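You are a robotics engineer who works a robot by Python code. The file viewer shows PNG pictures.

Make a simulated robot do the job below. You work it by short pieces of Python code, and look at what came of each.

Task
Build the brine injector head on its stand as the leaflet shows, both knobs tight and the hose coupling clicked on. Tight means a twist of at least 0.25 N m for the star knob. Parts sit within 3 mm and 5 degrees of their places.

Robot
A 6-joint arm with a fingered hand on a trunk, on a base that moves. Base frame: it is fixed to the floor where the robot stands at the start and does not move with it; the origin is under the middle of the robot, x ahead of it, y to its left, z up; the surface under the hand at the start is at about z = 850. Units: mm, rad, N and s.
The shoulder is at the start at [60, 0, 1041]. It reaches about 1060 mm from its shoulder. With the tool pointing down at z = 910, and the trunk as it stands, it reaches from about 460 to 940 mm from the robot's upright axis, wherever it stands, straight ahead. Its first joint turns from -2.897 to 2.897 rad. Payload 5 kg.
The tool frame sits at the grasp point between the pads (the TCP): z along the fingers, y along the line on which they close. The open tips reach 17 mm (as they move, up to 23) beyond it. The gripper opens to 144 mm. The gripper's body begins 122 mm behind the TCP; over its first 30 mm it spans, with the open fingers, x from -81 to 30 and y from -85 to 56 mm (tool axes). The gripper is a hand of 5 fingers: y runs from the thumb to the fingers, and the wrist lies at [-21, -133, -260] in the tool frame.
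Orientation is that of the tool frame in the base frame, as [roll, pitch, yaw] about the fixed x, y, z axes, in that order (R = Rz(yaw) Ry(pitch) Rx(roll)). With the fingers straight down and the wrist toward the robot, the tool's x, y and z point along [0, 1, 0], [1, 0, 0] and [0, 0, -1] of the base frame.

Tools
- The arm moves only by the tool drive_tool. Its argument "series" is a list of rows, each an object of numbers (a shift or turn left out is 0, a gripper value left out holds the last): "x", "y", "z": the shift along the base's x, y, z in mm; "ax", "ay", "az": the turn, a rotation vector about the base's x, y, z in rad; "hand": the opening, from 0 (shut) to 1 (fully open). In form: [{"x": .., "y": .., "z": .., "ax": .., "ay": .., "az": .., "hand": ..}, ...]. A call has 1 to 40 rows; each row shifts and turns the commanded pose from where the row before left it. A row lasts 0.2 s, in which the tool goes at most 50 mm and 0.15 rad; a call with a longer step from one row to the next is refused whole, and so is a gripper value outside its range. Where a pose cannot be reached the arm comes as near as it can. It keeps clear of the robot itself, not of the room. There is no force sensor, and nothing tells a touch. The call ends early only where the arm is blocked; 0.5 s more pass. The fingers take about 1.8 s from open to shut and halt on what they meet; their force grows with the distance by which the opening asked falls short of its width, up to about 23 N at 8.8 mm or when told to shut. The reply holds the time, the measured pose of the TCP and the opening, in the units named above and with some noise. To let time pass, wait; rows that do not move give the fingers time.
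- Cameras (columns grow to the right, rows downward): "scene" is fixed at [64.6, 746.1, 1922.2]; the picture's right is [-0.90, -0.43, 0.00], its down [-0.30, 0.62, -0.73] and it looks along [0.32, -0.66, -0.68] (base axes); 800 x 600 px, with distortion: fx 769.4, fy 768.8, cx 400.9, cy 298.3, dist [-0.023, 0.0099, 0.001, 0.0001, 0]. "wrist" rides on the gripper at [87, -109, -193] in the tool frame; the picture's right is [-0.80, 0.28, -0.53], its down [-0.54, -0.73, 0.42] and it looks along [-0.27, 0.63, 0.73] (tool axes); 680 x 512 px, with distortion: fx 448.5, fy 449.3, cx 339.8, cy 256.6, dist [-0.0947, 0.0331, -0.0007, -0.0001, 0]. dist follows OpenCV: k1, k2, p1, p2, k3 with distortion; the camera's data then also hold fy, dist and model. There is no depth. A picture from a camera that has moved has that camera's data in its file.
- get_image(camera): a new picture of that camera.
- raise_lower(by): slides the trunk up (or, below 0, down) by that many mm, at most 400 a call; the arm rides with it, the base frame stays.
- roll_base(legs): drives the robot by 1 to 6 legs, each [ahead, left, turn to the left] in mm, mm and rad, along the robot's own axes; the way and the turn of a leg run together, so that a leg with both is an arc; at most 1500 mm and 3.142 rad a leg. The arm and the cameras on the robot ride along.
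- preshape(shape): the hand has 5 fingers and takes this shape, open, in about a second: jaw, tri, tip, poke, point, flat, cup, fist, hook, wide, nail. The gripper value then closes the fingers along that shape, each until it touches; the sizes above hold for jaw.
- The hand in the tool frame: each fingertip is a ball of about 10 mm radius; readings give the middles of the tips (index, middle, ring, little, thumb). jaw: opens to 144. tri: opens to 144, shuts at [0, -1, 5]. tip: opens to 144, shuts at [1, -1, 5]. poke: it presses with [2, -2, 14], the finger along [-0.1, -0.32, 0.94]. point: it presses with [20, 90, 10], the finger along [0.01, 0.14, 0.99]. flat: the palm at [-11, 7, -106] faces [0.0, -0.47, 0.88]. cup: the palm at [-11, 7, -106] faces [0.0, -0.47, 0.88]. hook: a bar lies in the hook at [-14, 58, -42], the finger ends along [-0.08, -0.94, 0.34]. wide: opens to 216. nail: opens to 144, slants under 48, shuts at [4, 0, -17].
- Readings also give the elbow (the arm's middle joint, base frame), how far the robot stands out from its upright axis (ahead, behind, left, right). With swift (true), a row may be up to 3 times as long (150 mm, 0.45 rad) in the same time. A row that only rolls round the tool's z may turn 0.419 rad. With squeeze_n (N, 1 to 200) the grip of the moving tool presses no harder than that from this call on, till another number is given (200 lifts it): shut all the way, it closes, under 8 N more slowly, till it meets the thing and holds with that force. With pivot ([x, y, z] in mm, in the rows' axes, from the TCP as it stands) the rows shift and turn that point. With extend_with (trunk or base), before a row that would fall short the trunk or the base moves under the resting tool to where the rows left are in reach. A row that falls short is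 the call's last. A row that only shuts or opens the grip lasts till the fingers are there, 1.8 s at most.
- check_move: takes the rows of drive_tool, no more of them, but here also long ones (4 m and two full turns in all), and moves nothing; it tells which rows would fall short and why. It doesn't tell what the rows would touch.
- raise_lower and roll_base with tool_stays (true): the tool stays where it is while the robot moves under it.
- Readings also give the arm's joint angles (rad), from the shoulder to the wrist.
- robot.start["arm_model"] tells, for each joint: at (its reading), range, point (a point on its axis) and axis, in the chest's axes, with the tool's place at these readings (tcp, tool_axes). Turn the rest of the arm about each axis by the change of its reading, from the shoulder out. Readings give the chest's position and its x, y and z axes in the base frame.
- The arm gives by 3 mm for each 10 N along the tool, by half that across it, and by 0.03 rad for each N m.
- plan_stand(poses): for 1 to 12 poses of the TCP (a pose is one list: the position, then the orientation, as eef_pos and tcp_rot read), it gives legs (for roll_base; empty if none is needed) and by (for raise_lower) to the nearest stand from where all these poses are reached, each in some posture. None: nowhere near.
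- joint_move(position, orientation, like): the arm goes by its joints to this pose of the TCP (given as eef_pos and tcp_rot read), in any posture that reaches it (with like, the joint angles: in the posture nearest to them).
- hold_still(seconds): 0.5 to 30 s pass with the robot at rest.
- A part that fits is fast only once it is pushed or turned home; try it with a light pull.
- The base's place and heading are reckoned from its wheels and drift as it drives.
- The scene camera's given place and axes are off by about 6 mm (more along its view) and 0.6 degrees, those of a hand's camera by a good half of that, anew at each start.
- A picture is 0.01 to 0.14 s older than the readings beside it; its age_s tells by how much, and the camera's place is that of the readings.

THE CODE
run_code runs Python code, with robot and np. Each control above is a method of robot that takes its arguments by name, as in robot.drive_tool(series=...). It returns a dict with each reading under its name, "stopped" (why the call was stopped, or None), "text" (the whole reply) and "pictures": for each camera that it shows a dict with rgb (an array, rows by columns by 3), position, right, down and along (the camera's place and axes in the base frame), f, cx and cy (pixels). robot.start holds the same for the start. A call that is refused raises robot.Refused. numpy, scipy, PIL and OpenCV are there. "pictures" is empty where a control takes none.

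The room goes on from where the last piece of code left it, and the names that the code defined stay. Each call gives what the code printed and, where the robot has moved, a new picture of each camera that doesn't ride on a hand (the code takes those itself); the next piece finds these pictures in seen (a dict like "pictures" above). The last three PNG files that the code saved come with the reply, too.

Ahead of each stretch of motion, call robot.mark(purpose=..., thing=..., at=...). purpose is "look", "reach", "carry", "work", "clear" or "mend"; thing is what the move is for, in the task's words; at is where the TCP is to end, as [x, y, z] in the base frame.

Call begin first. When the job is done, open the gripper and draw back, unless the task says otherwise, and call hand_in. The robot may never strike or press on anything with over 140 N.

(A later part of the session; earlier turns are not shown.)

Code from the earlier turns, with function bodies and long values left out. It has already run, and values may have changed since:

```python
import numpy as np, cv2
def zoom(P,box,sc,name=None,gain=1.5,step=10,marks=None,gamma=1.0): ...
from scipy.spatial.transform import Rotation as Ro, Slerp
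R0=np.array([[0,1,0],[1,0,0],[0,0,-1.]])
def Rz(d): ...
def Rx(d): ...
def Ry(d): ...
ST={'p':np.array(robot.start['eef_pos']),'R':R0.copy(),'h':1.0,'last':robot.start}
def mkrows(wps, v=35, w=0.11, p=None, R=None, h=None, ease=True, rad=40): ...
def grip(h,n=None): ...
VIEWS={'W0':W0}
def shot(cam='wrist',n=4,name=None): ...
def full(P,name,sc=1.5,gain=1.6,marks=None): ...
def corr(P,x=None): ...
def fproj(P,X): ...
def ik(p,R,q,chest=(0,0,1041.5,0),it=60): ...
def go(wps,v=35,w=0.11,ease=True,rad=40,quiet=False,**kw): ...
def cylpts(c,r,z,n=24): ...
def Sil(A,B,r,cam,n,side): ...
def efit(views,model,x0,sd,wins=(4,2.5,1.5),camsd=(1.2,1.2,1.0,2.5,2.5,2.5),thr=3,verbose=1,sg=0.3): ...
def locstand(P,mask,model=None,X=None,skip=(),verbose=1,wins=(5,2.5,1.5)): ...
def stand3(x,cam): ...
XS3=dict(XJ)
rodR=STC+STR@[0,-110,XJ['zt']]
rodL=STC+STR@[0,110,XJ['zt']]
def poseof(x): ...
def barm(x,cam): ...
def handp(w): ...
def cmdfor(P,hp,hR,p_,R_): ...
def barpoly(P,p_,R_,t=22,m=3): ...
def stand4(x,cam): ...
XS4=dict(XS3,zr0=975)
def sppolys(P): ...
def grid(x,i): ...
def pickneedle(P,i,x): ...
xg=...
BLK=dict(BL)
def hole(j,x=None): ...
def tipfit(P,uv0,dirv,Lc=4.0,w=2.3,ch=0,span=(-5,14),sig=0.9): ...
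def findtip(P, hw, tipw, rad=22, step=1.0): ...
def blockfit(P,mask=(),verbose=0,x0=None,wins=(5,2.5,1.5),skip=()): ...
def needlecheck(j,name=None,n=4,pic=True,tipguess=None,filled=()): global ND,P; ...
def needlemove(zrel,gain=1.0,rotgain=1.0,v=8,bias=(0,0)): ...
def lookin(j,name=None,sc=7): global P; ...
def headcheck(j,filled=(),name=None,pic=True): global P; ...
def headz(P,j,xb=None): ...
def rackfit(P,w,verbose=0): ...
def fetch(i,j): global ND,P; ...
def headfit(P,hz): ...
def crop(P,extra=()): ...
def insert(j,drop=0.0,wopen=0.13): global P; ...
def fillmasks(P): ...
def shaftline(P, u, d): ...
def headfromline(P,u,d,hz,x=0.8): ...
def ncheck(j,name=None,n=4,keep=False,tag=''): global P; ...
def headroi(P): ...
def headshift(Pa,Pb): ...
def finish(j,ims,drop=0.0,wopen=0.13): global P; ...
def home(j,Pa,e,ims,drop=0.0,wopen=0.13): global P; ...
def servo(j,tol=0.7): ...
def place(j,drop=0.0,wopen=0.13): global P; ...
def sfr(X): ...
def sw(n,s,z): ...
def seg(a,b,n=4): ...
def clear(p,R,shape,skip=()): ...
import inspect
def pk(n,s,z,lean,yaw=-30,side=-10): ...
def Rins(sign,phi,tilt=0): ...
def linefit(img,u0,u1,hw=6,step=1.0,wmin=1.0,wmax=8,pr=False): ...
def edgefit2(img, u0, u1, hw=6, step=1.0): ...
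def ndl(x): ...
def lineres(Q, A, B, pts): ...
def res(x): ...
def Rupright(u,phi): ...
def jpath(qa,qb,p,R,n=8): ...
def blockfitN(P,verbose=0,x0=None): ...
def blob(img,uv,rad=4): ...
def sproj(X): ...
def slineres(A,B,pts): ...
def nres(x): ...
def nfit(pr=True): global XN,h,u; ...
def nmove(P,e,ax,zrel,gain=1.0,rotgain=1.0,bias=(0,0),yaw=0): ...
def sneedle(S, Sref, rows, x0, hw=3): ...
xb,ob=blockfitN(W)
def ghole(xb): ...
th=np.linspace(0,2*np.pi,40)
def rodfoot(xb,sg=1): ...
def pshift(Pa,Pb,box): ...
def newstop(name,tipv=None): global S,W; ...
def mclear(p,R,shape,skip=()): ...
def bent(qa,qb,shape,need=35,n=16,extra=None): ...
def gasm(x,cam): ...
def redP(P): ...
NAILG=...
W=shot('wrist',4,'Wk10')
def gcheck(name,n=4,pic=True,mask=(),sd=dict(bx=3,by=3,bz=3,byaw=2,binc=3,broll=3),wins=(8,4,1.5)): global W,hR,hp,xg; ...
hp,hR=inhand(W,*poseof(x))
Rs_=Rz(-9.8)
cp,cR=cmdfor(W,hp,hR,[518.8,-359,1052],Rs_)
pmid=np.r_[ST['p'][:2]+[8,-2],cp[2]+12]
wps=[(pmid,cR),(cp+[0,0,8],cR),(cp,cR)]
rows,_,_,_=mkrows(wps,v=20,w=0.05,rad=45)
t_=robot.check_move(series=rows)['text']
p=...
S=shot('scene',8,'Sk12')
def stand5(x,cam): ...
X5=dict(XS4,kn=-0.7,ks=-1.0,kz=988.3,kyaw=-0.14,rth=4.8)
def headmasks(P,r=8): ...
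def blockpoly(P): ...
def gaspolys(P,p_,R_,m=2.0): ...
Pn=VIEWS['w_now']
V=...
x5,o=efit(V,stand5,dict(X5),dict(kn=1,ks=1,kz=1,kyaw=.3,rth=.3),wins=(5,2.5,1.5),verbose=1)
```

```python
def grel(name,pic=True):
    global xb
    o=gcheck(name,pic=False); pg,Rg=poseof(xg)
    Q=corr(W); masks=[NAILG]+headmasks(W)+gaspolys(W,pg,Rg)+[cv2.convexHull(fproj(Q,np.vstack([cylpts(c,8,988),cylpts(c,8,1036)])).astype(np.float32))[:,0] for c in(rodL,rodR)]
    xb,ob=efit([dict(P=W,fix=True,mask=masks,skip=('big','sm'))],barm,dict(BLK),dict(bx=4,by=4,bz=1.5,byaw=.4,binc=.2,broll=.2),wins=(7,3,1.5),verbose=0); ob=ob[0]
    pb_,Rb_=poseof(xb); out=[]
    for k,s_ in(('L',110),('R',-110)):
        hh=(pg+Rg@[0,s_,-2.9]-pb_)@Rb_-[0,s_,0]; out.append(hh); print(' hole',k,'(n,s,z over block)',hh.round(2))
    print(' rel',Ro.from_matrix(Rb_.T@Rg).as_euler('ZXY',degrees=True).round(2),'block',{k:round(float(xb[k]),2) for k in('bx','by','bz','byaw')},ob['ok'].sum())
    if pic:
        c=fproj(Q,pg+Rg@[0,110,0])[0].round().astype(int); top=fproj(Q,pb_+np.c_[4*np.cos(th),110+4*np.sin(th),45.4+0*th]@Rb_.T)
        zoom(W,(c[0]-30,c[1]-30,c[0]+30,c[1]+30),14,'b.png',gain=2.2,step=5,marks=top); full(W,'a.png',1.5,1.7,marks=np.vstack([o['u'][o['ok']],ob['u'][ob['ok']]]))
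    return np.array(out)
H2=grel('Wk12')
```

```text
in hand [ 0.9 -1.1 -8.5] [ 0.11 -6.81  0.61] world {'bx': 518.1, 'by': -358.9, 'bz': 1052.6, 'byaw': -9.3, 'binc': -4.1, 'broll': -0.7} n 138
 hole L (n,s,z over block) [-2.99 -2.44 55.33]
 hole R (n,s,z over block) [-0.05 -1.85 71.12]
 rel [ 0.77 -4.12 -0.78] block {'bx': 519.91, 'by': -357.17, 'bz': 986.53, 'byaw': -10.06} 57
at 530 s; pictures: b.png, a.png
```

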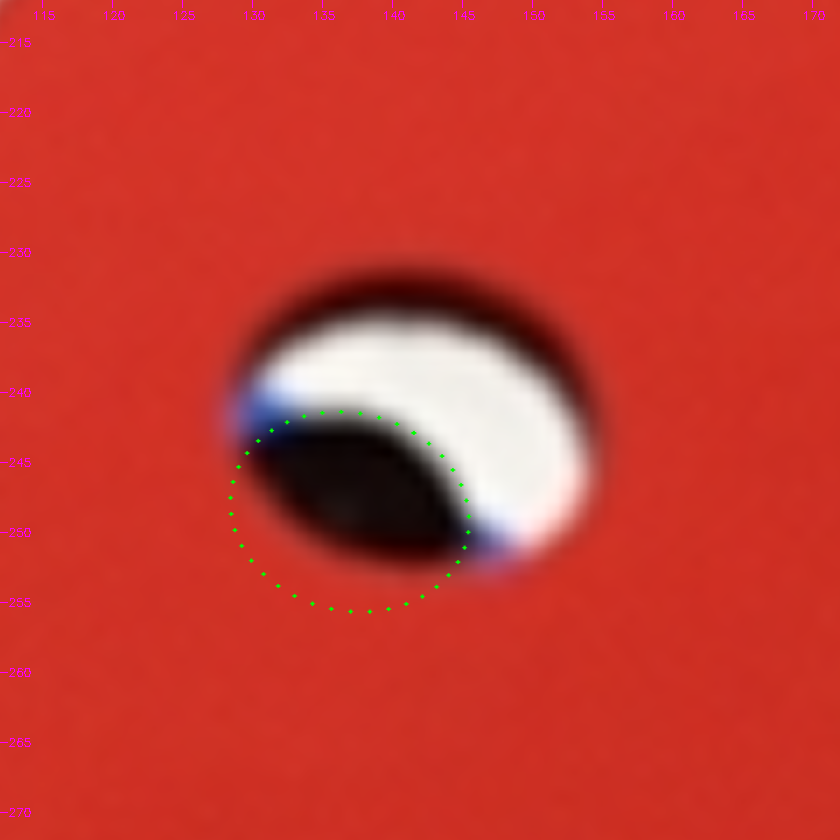

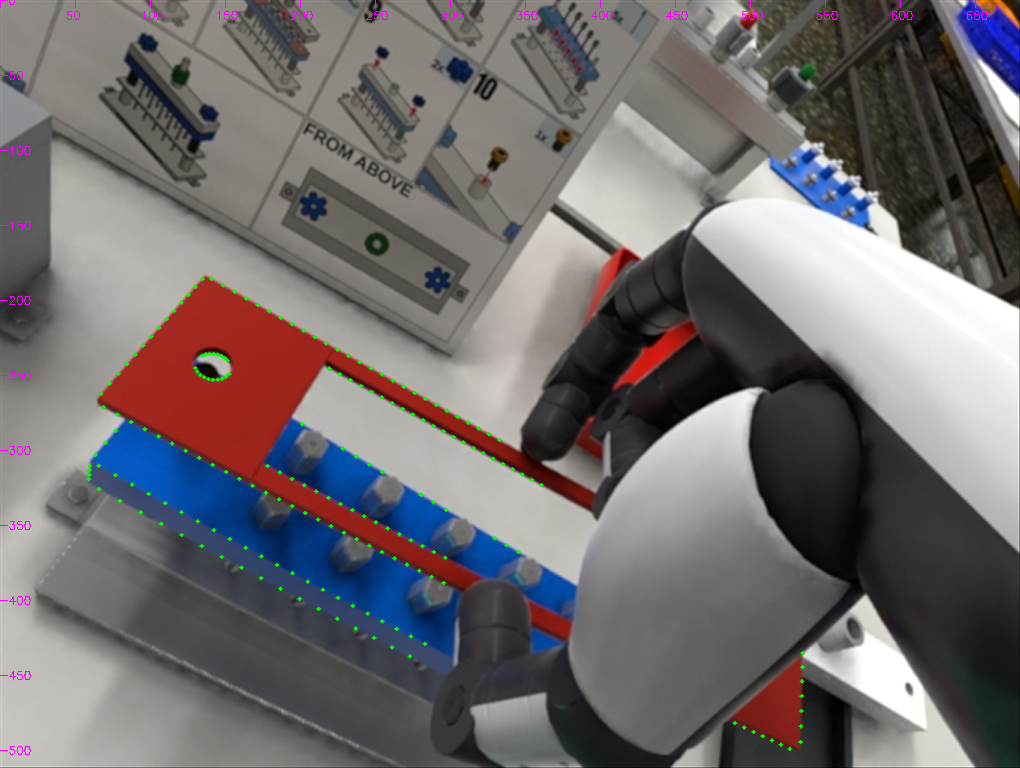

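```python
def gmove(z,inc=-1.0,gain=1.0,v=4,bias=(0,0),dyaw=0):
    pb_,Rb_=poseof(xb); pg,Rg=poseof(xg); Rz_=Rz(xb['byaw']+dyaw)
    Rt_=Rz_@Rx(inc); tgt=pb_+Rz_@[bias[0],bias[1],0]+[0,0,z+2.9]
    tgt[:2]=pg[:2]+gain*(tgt[:2]-pg[:2]); Rt_=Ro.from_rotvec(gain*Ro.from_matrix(Rt_@Rg.T).as_rotvec()).as_matrix()@Rg
    return go([cmdfor(W,hp,hR,tgt,Rt_)],v=v,w=0.025,quiet=True)
r=gmove(50.5)
H2=grel('Wk13')
```

```text
in hand [ 1.3 -1.  -8.4] [-0.46 -6.99  0.37] world {'bx': 519.6, 'by': -357.5, 'bz': 1039.9, 'byaw': -10.2, 'binc': -1.3, 'broll': -0.1} n 138
 hole L (n,s,z over block) [ 0.17  0.25 46.6 ]
 hole R (n,s,z over block) [ 0.04  0.28 50.41]
 rel [-0.03 -0.99 -0.44] block {'bx': 519.12, 'by': -358.01, 'bz': 988.48, 'byaw': -10.15} 58
at 531 s; pictures: scene, b.png, a.png
```

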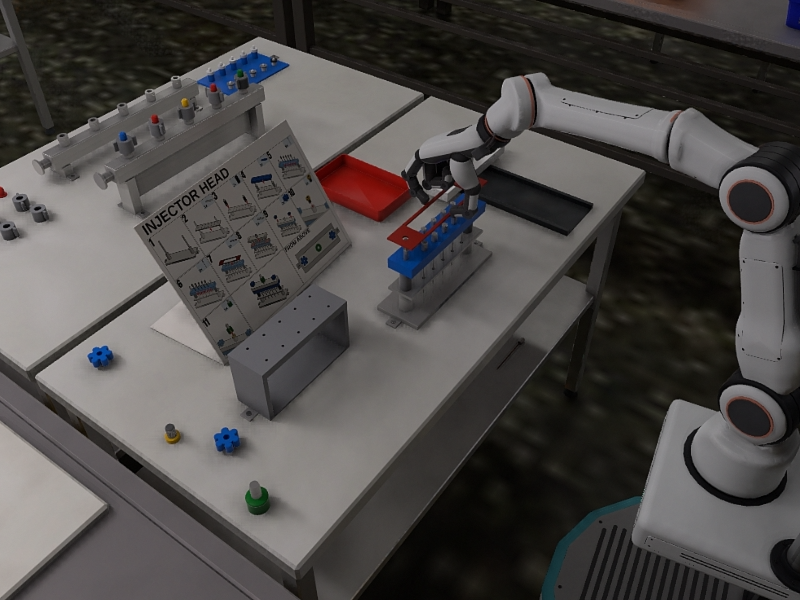

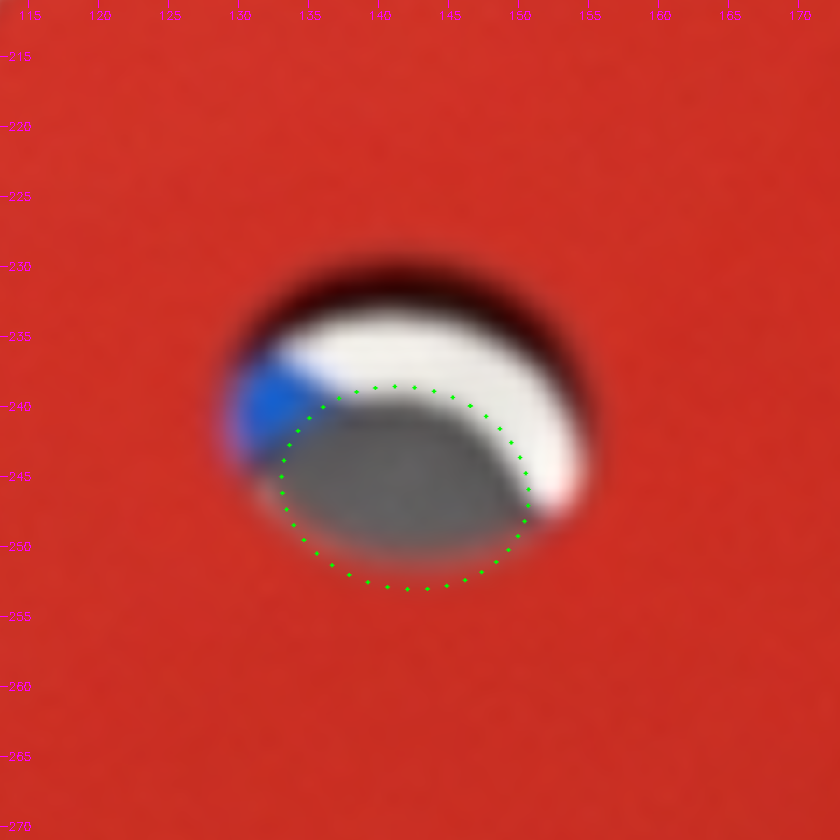

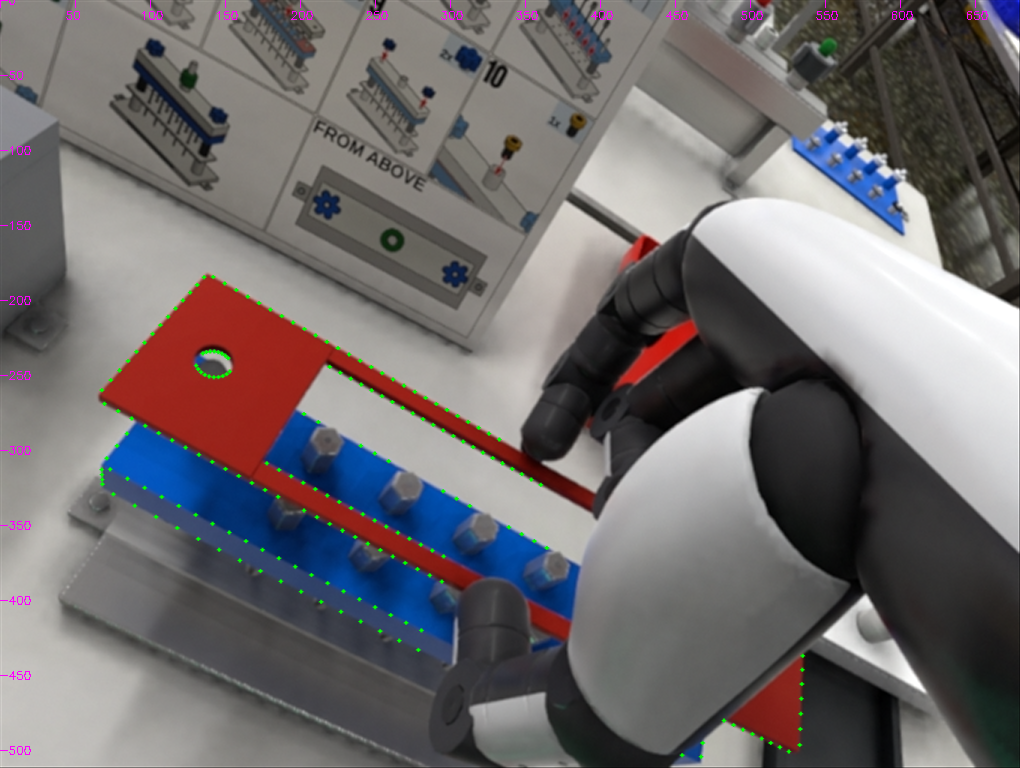

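```python
r=go([(ST['p']+[0,0,-10],None)],v=4,ease=False,quiet=True)
H2=grel('Wk14',pic=False)
if abs(H2[0,2]-H2[1,2])<7 and H2[:,2].max()<44:
    r=gmove(28.5,gain=0.7)
    H2=grel('Wk15')
S=shot('scene',8); zoom(S,(370,150,510,290),7,'c.png',gain=1.5)
```

```text
in hand [ 1.4 -1.  -8.3] [-0.49 -7.    0.21] world {'bx': 520.3, 'by': -357.6, 'bz': 1029.0, 'byaw': -10.3, 'binc': -1.2, 'broll': -0.2} n 133
 hole L (n,s,z over block) [-0.04  0.42 36.02]
 hole R (n,s,z over block) [-0.35  0.45 39.54]
 rel [-0.08 -0.92 -0.56] block {'bx': 520.16, 'by': -358.3, 'bz': 988.31, 'byaw': -10.18} 60
in hand [ 1.2 -1.2 -8.4] [-0.2  -6.23  0.16] world {'bx': 520.0, 'by': -357.5, 'bz': 1020.8, 'byaw': -9.8, 'binc': -0.6, 'broll': -0.3} n 135
 hole L (n,s,z over block) [ 0.08 -0.5  28.89]
 hole R (n,s,z over block) [ 0.95 -0.5  29.87]
 rel [ 0.23 -0.25 -0.7 ] block {'bx': 519.31, 'by': -357.03, 'bz': 988.55, 'byaw': -10.05} 54
at 534 s; pictures: scene, b.png, a.png, c.png
```

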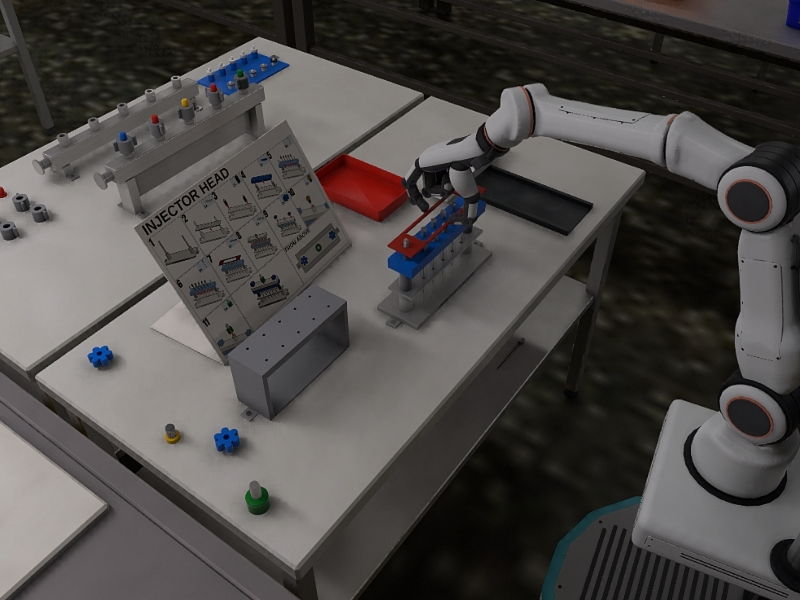

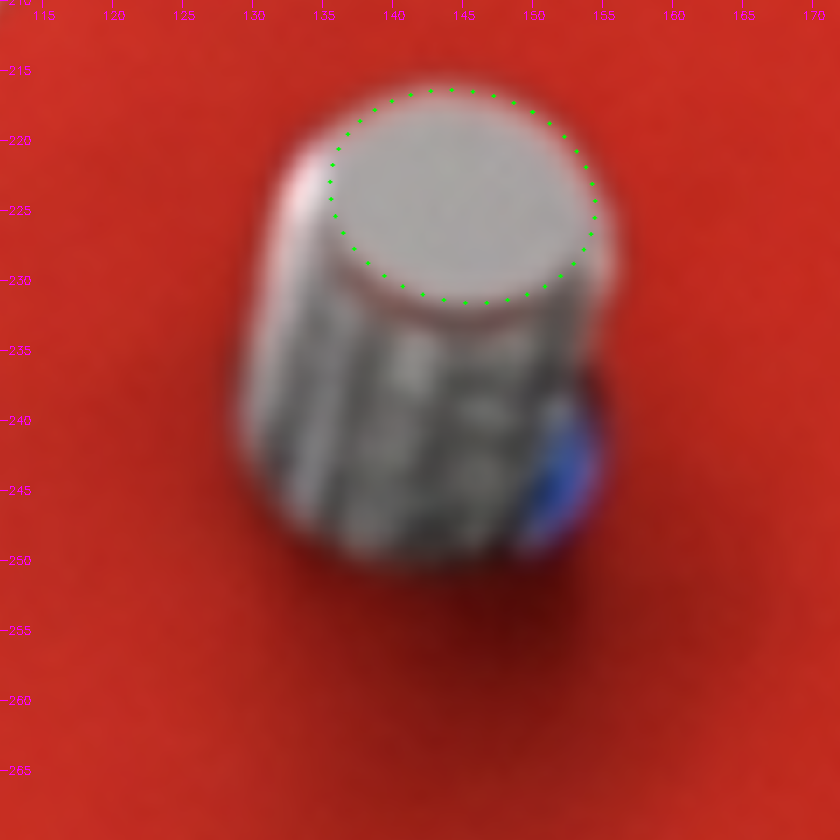

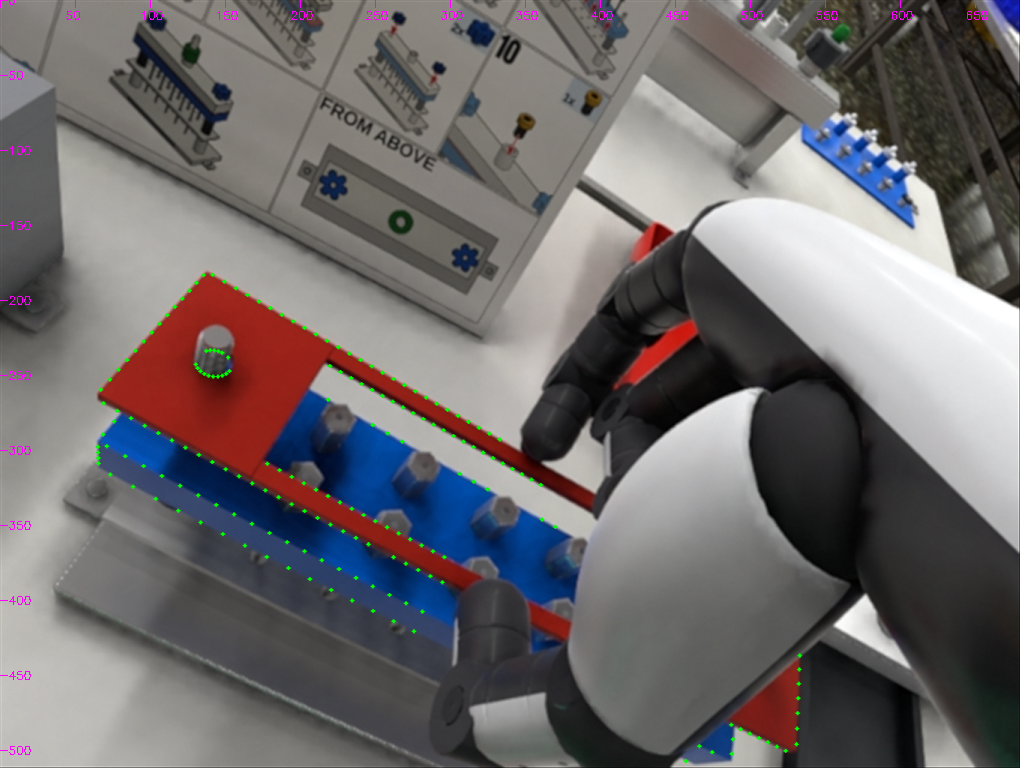

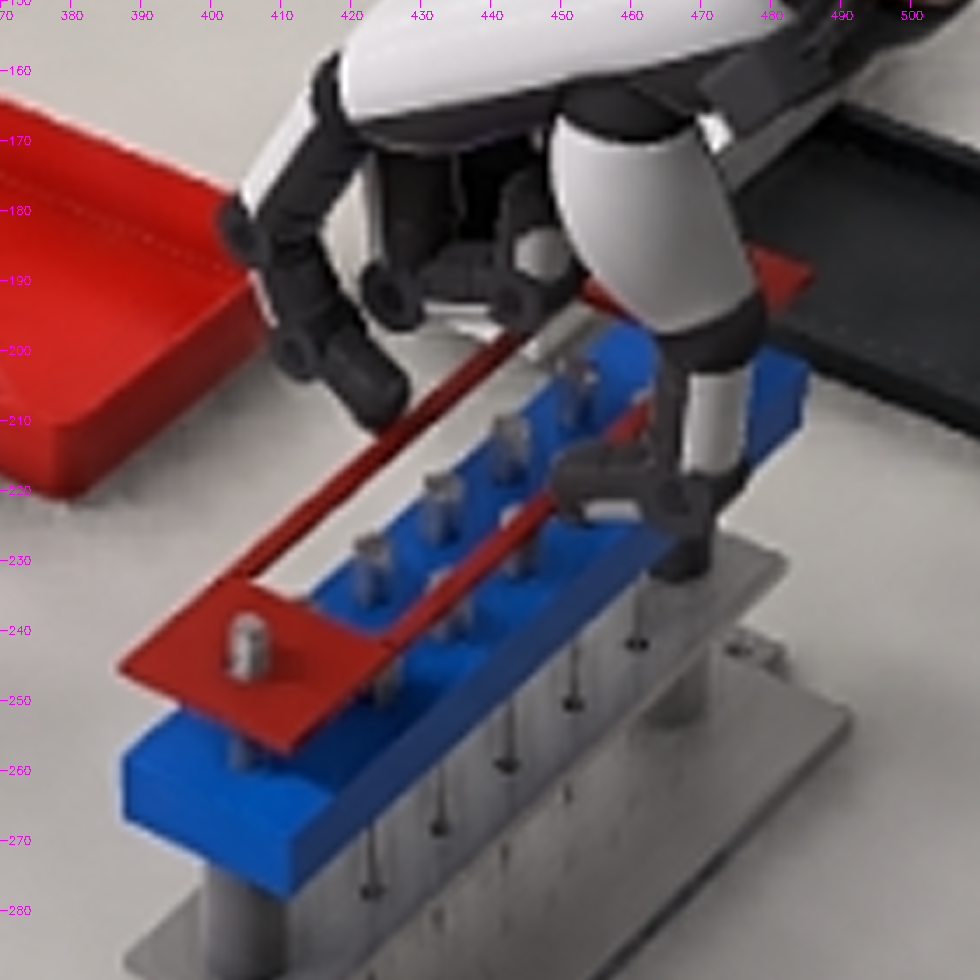

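```python
r=gmove(24.5,inc=-0.5,gain=0.7,v=3)
H2=grel('Wk16',pic=False)
r=gmove(17.5,inc=-0.5,gain=0.5,v=2.5)
H2=grel('Wk17')
S=shot('scene',8); zoom(S,(370,150,510,290),7,'c.png',gain=1.5)
```

```text
in hand [ 1.  -1.2 -8.7] [-0.03 -4.29  0.25] world {'bx': 520.1, 'by': -357.9, 'bz': 1016.8, 'byaw': -10.1, 'binc': 1.4, 'broll': -0.2} n 135
 hole L (n,s,z over block) [-0.15 -0.89 28.82]
 hole R (n,s,z over block) [-0.51 -0.81 22.92]
 rel [-0.09  1.54 -0.46] block {'bx': 520.5, 'by': -357.11, 'bz': 988.01, 'byaw': -10.05} 54
in hand [ 0.8 -1.7 -9.6] [-0.02 -4.52  0.59] world {'bx': 518.3, 'by': -358.0, 'bz': 1009.1, 'byaw': -10.1, 'binc': 0.5, 'broll': 0.4} n 133
 hole L (n,s,z over block) [-1.09 -0.51 19.96]
 hole R (n,s,z over block) [-1.35 -0.5  18.25]
 rel [-0.07  0.44  0.27] block {'bx': 519.54, 'by': -357.67, 'bz': 987.14, 'byaw': -10.06} 51
at 536 s; pictures: scene, b.png, a.png, c.png
```

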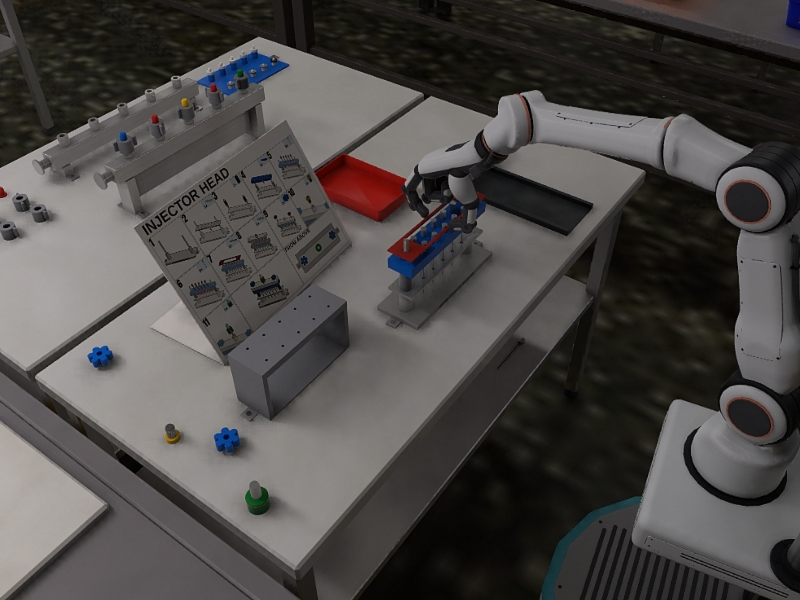

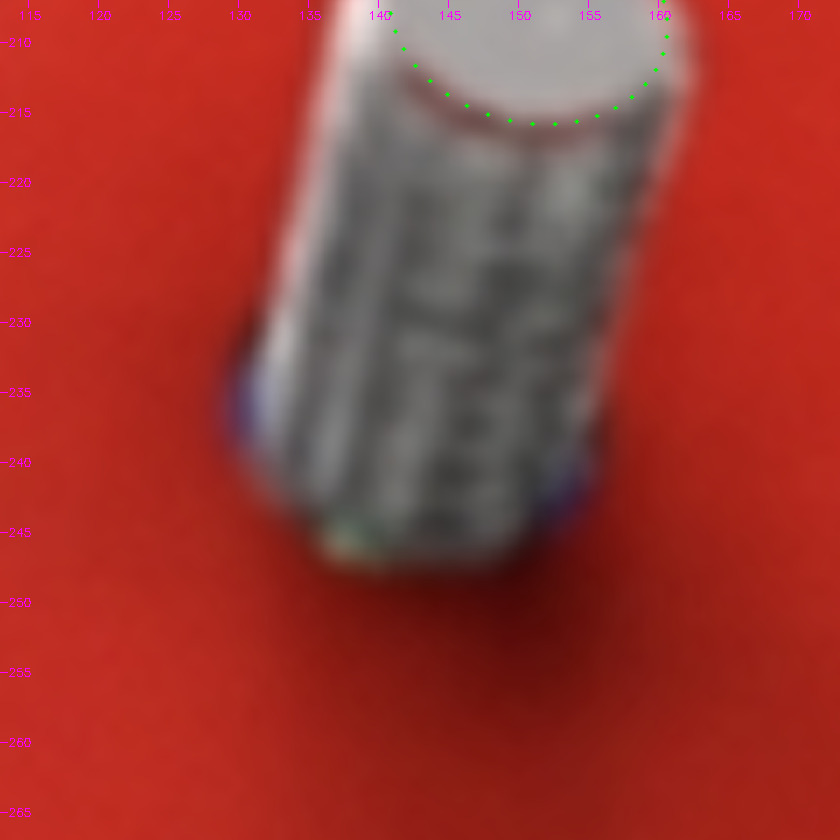

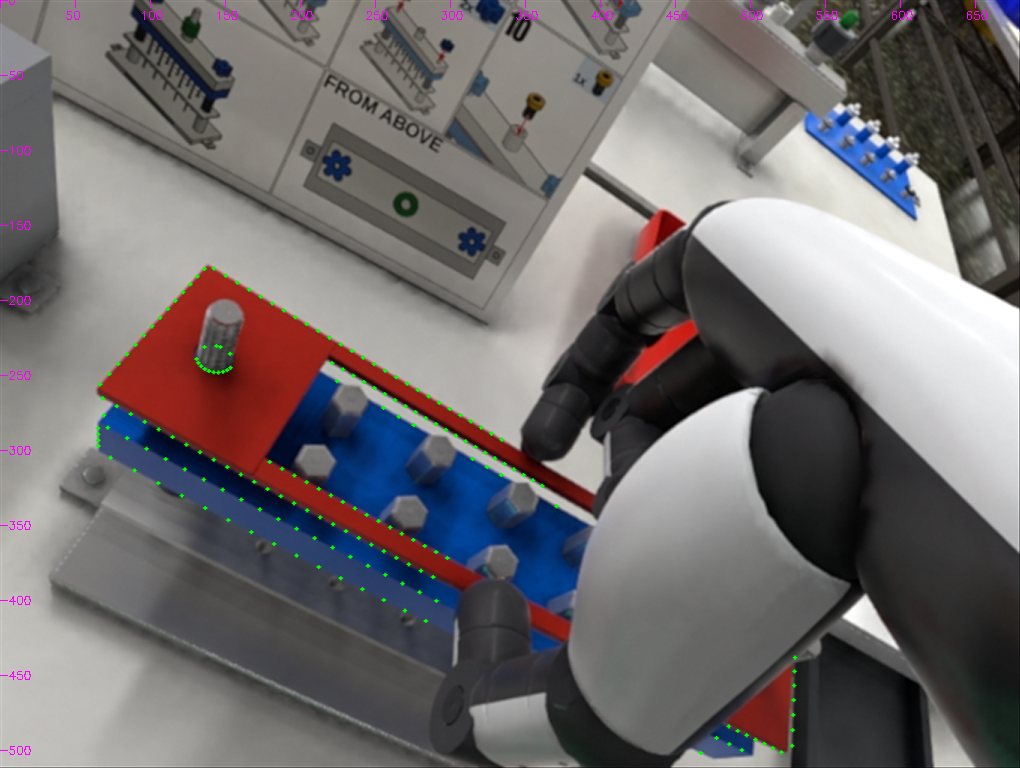

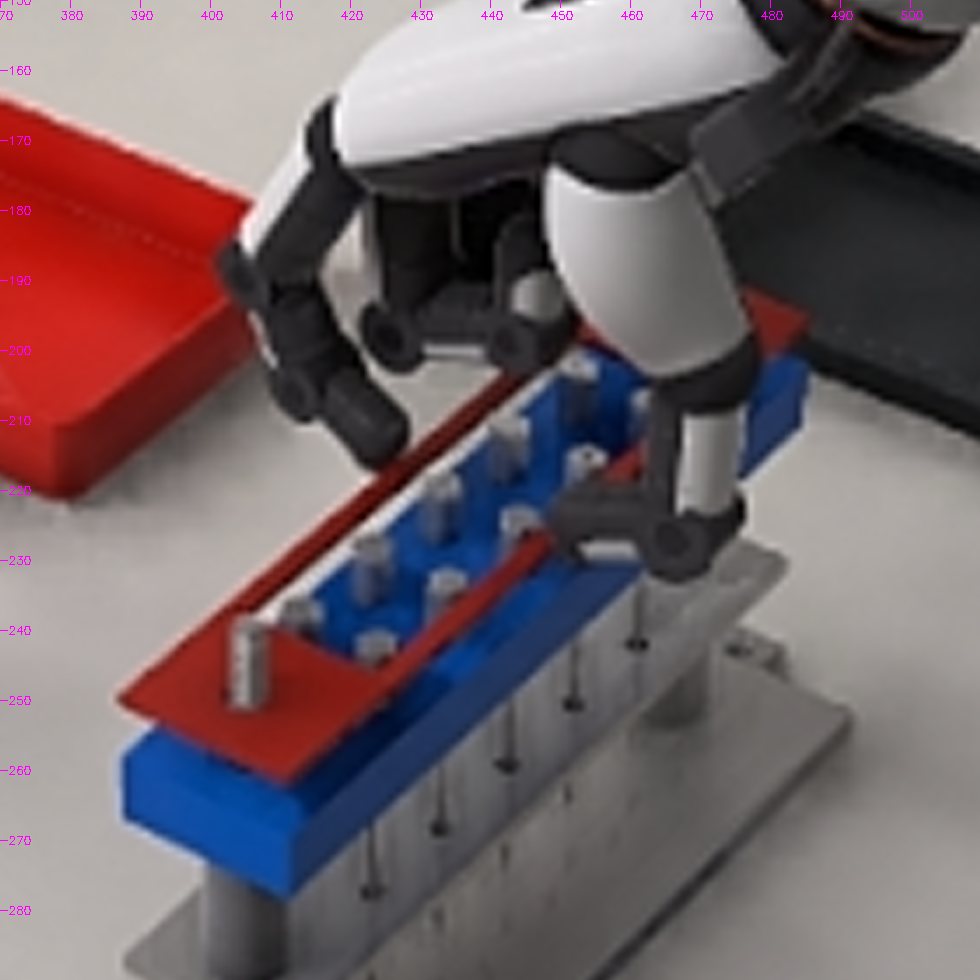

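```python
r=gmove(10.5,inc=0.0,gain=0.7,v=3)
H2=grel('Wk18')
S=shot('scene',8); zoom(S,(370,150,510,290),7,'c.png',gain=1.5)
```

```text
in hand [  0.5  -4.  -13.3] [-0.16 -3.76  1.36] world {'bx': 517.6, 'by': -359.2, 'bz': 1004.7, 'byaw': -10.2, 'binc': 0.8, 'broll': 0.9} n 126
 hole L (n,s,z over block) [-1.73 -0.74 14.67]
 hole R (n,s,z over block) [-2.37 -0.72 11.51]
 rel [-0.17  0.82  0.82] block {'bx': 519.72, 'by': -358.82, 'bz': 988.72, 'byaw': -10.03} 42
at 537 s; pictures: scene, b.png, a.png, c.png
```

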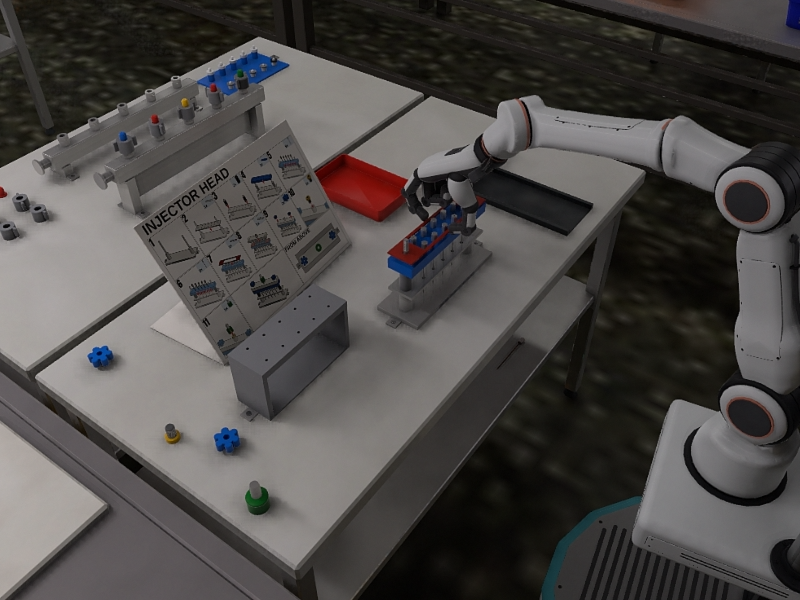

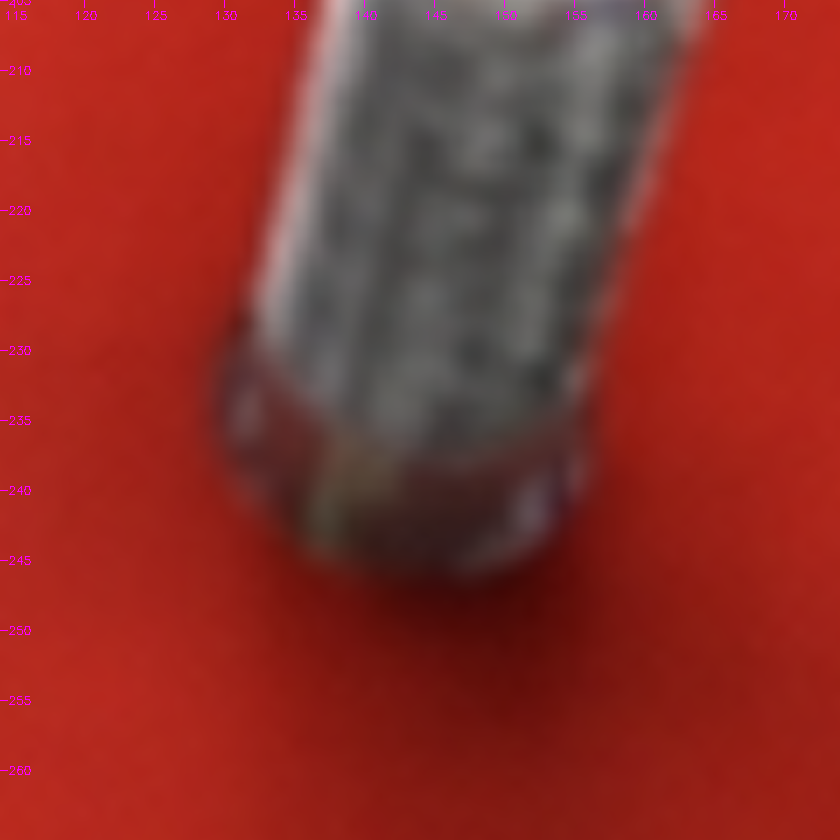

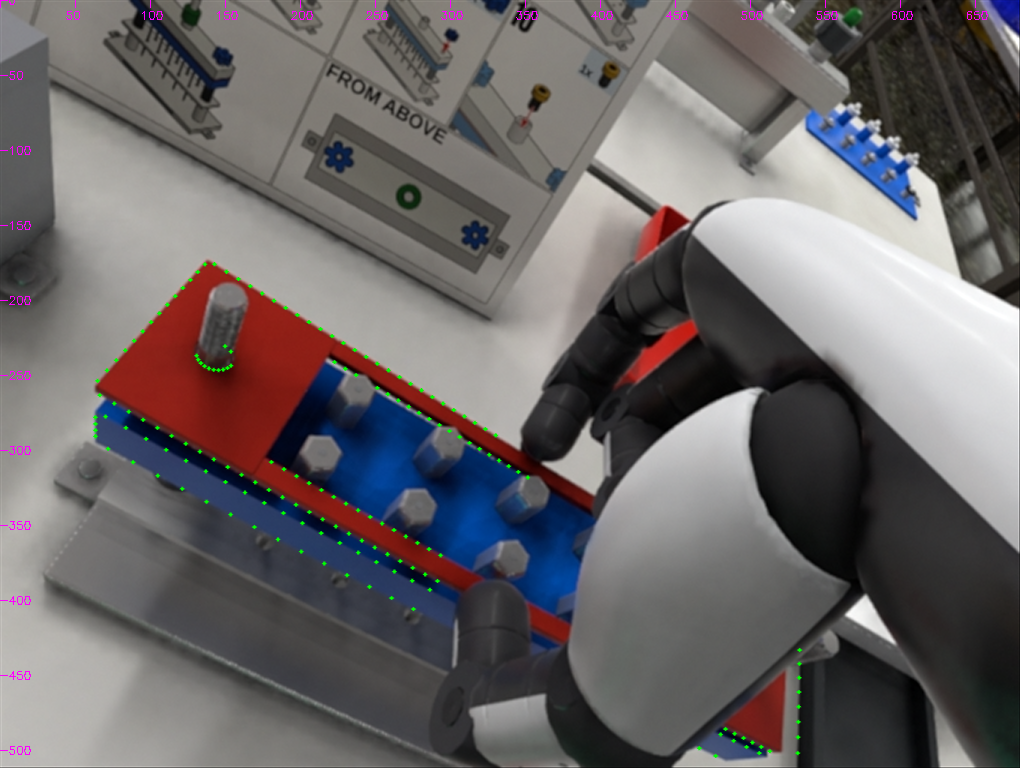

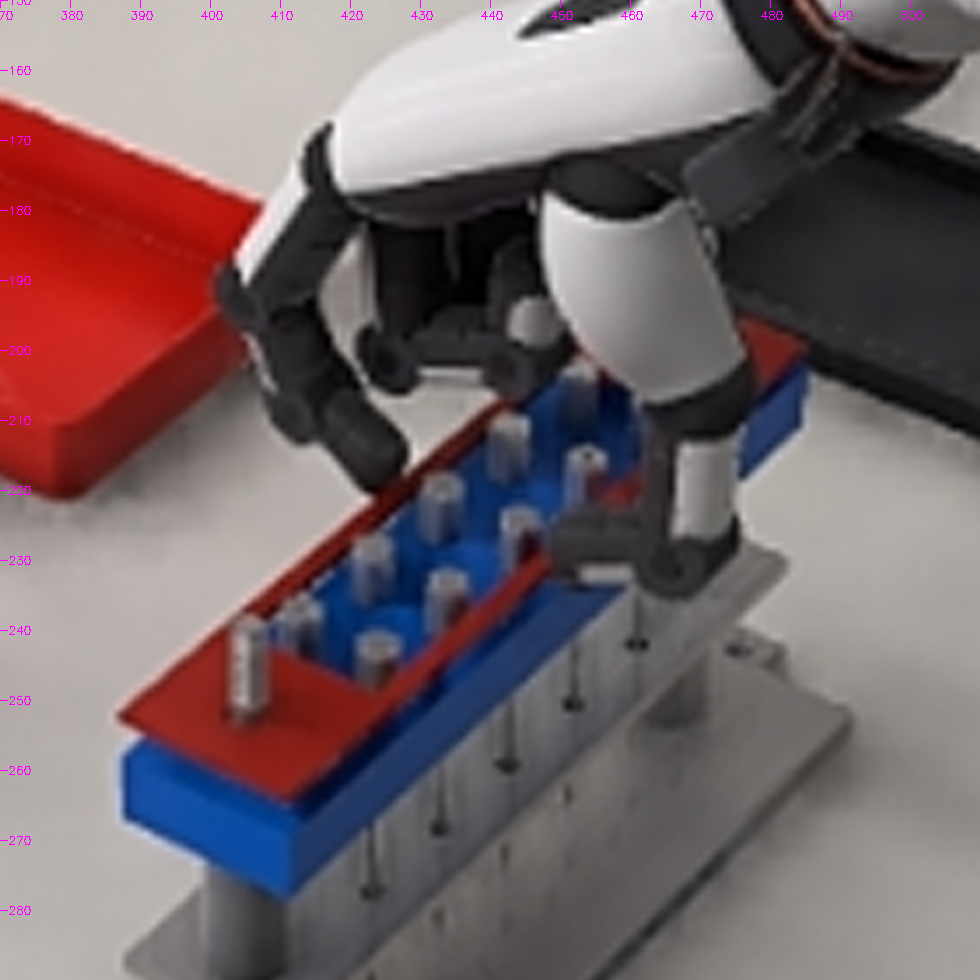

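```python
robot.mark(purpose='clear',thing='red gasket',at=[float(v) for v in ST['p']+[0,0,70]])
r=grip(0.385,200)
W=shot('wrist',4,'Wk19'); S=shot('scene',8,'Sk19'); zoom(S,(370,150,510,290),7,'c.png',gain=1.5); full(W,'a.png',1.5,1.7)
```

```text
t 538.7 pos [ 522.1 -359.5  990.1] err [-0.81 -1.63  1.88] rot err mrad [ 0.1 -2.1 -1.2] w 55.1 stop None
  tips [[0.5, 37.3, -9.9], [-12.1, -4.8, -69.5], [-35.7, -10.8, -82.0], [-51.8, -11.0, -92.3], [0.3, -38.8, -10.4]] q [0.351, 0.236, 0.0, 1.611, 0.066, 0.78, -0.503]
at 539 s; pictures: scene, c.png, a.png
```

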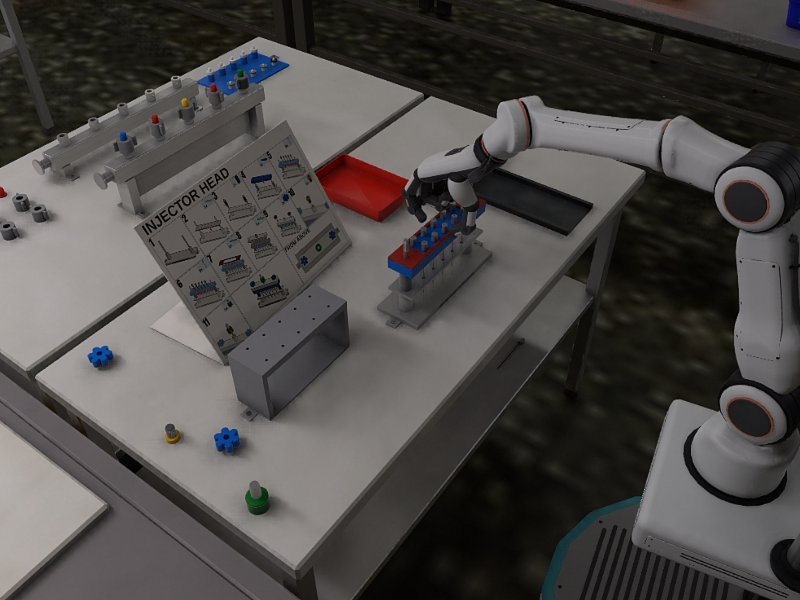

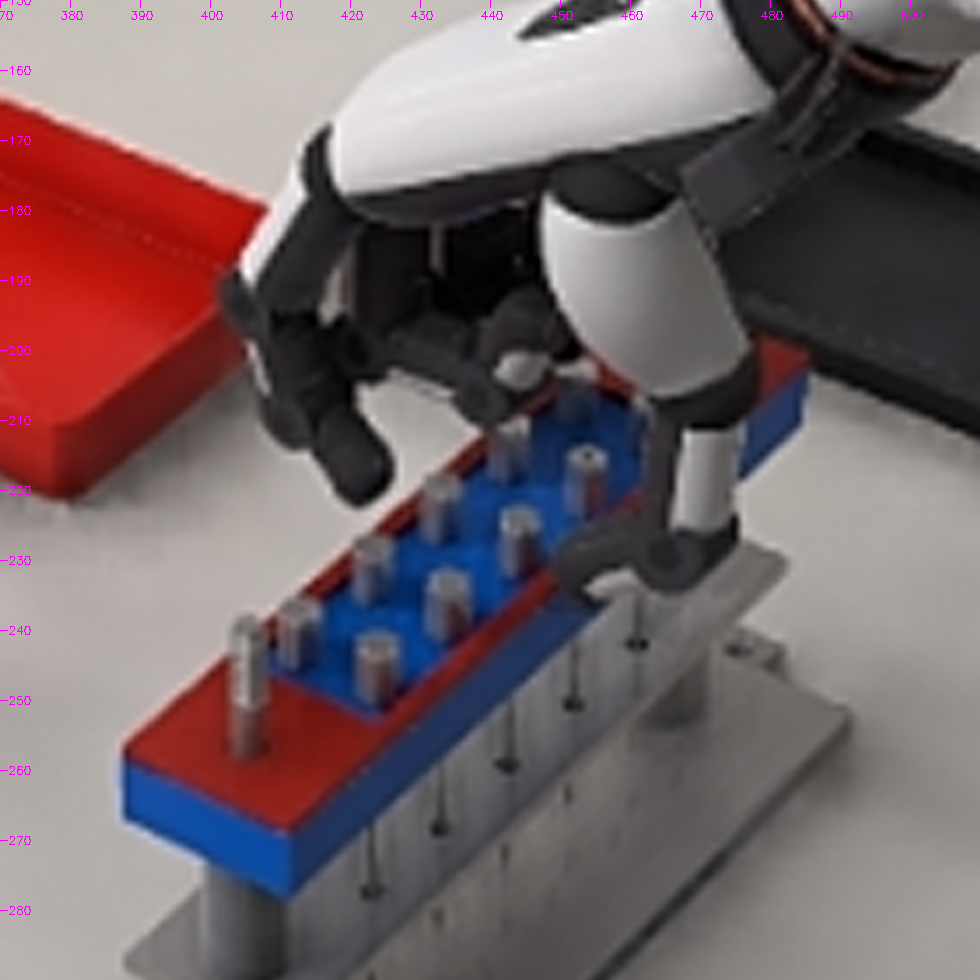

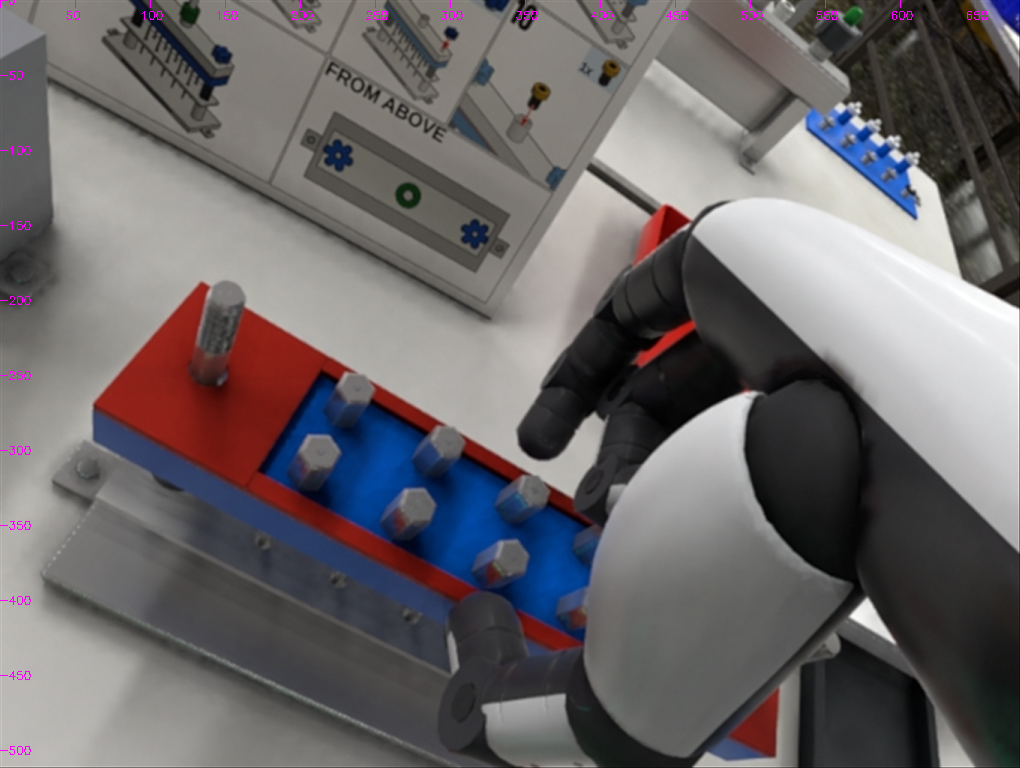

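```python
print(ST['last']['text'])
def reach(p,R,ch):
    q0=np.array([0,0.3,0,1.5,0,0.8,0.]); q0[0]=-np.arctan2(p[1]-ch[1],p[0]-ch[0]); q,e=ik(np.array(p,float),R,q0,ch,it=200); return q.round(2),round(float(e),1)
for bx,by,up in[(30,-70,0),(30,-70,120),(15,-150,120),(55,60,120)]:
    ch=(bx-3.7,by,987.3+up,0.5); print('base',bx,by,up)
    print('  lid',reach([604,-745,880],Rz(-10.4)@R0,ch),reach([604,-745,1000],Rz(-10.4)@R0,ch))
    print('  stand',reach([519,-359,1050],Rz(-10)@R0,ch))
    for tl in(0,15,25): print('  k2 tilt',tl,reach([991,114,868],Rz(-5)@Ry(-tl)@R0,ch),reach([991,114,950],Rz(-5)@Ry(-tl)@R0,ch))
    print('  coupling',reach([556,243,875],Rz(25)@R0,ch))
```

```text
t: 538.7
eef_pos: [522.1, -359.5, 990.1]
tcp_rot: [3.132, -0.08, 1.397]
width: 55.1
shape: nail
fingertips: [[0.5, 37.3, -9.9], [-12.1, -4.8, -69.5], [-35.7, -10.8, -82.0], [-51.8, -11.0, -92.3], [0.3, -38.8, -10.4]]
joint angles: [0.351, 0.236, 0.0, 1.611, 0.066, 0.78, -0.503]
elbow: [-2.1, -242.3, 1323.6]
joints allow a turn about the tool's z of: [2.094, -1.745]
trunk travel left (down, up): [-396.0, 194.0]
robot x, y, heading: [-170.4, -204.1, 0.009]
stands out: [784.0, 319.0, 319.0, 319.0]
chest position: [-174.1, -199.3, 987.1]
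chest axes: [[1.0, 0.0079, -0.0011], [-0.0079, 1.0, 0.0001], [0.0011, -0.0001, 1.0]]
base 30 -70 0
  lid (array([ 1.06,  1.12,  0.  ,  0.47,  0.16,  1.32, -1.36]), 16.9) (array([ 1.06,  1.21,  0.  ,  0.04, -0.04,  1.7 , -1.32]), 45.5)
  stand (array([ 0.77, -0.1 ,  0.  ,  1.85,  0.17,  1.04, -1.06]), 0.0)
  k2 tilt 0 (array([-0.21,  1.22,  0.  ,  0.33, -0.51,  1.12,  0.07]), 32.3) (array([-0.21,  1.12,  0.  ,  0.33, -0.53,  1.23,  0.02]), 47.7)
  k2 tilt 15 (array([-0.24,  1.02,  0.  ,  0.78, -0.7 ,  0.61,  0.53]), 0.0) (array([-0.24,  1.  ,  0.  ,  0.61, -0.63,  0.8 ,  0.33]), 0.0)
  k2 tilt 25 (array([-0.26,  0.92,  0.  ,  1.05, -1.32,  0.38,  1.28]), 0.0) (array([-0.26,  0.85,  0.  ,  0.98, -1.  ,  0.47,  0.9 ]), 0.1)
  coupling (array([-0.58,  0.09,  0.  ,  2.09, -0.37,  0.39,  0.28]), 0.0)
base 30 -70 120
  lid (array([ 1.06,  1.36,  0.  ,  0.31,  0.19,  1.27, -1.39]), 6.0) (array([ 1.06,  1.12,  0.  ,  0.47,  0.16,  1.32, -1.36]), 16.9)
  stand (array([ 0.78, -0.02,  0.  ,  2.07,  0.42,  0.73, -1.19]), 0.0)
  k2 tilt 0 (array([-0.21,  1.32,  0.  ,  0.43, -0.48,  0.9 ,  0.19]), 20.5) (array([-0.21,  1.26,  0.  ,  0.35, -0.5 ,  1.06,  0.1 ]), 27.2)
  k2 tilt 15 (array([-0.24,  1.15,  0.  ,  0.83, -0.89,  0.44,  0.84]), 0.0) (array([-0.24,  1.05,  0.  ,  0.82, -0.75,  0.55,  0.63]), 0.0)
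  k2 tilt 25 (array([-0.26,  1.09,  0.  ,  1.05, -1.84,  0.36,  1.84]), 0.2) (array([-0.26,  0.96,  0.  ,  1.07, -1.5 ,  0.36,  1.47]), 0.0)
  coupling (array([-0.58,  0.31,  0.  ,  2.16, -1.28,  0.11,  1.34]), 0.2)
base 15 -150 120
  lid (array([ 0.99,  1.01,  0.  ,  0.96,  0.4 ,  0.93, -1.41]), 0.3) (array([ 0.99,  0.91,  0.  ,  0.84,  0.23,  1.15, -1.32]), 0.1)
  stand (array([ 0.59, -0.13,  0.  ,  2.18,  0.32,  0.63, -0.92]), 0.1)
  k2 tilt 0 (array([-0.3 ,  1.34,  0.  ,  0.4 , -0.53,  0.92,  0.29]), 53.2) (array([-0.3 ,  1.27,  0.  ,  0.33, -0.55,  1.07,  0.21]), 58.9)
  k2 tilt 15 (array([-0.34,  1.49,  0.  ,  0.21, -0.76,  0.77,  0.54]), 0.4) (array([-0.34,  1.38,  0.  ,  0.21, -0.73,  0.88,  0.43]), 1.9)
  k2 tilt 25 (array([-0.36,  1.25,  0.  ,  0.76, -1.45,  0.47,  1.41]), 0.0) (array([-0.36,  1.12,  0.  ,  0.78, -1.25,  0.51,  1.17]), 0.1)
  coupling (array([-0.7 ,  0.44,  0.  ,  1.97, -1.02,  0.22,  1.12]), 0.0)
base 55 60 120
  lid (array([ 1.16,  1.48,  0.  ,  0.12,  0.14,  1.33, -1.4 ]), 98.9) (array([ 1.16,  1.38,  0.  ,  0.03,  0.07,  1.51, -1.38]), 106.9)
  stand (array([ 1.  ,  0.2 ,  0.  ,  1.8 ,  0.43,  0.91, -1.46]), 0.0)
  k2 tilt 0 (array([-0.05,  1.18,  0.  ,  0.67, -0.34,  0.76,  0.04]), 0.0) (array([-0.05,  1.12,  0.  ,  0.59, -0.37,  0.93, -0.04]), 0.1)
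  k2 tilt 15 (array([-0.06,  0.99,  0.  ,  1.15, -0.91,  0.19,  0.91]), 0.1) (array([-0.06,  0.87,  0.  ,  1.13, -0.58,  0.31,  0.51]), 0.2)
  k2 tilt 25 (array([-0.07,  0.95,  0.  ,  1.32,  0.71, -0.29, -0.47]), 0.1) (array([-0.07,  0.82,  0.  ,  1.33, -2.12,  0.2 ,  2.1 ]), 0.1)
  coupling (array([-0.3 ,  0.14,  0.  ,  2.41,  2.07,  0.1 , -2.23]), 0.2)
at 539 s; pictures: none, as the robot has not moved
```

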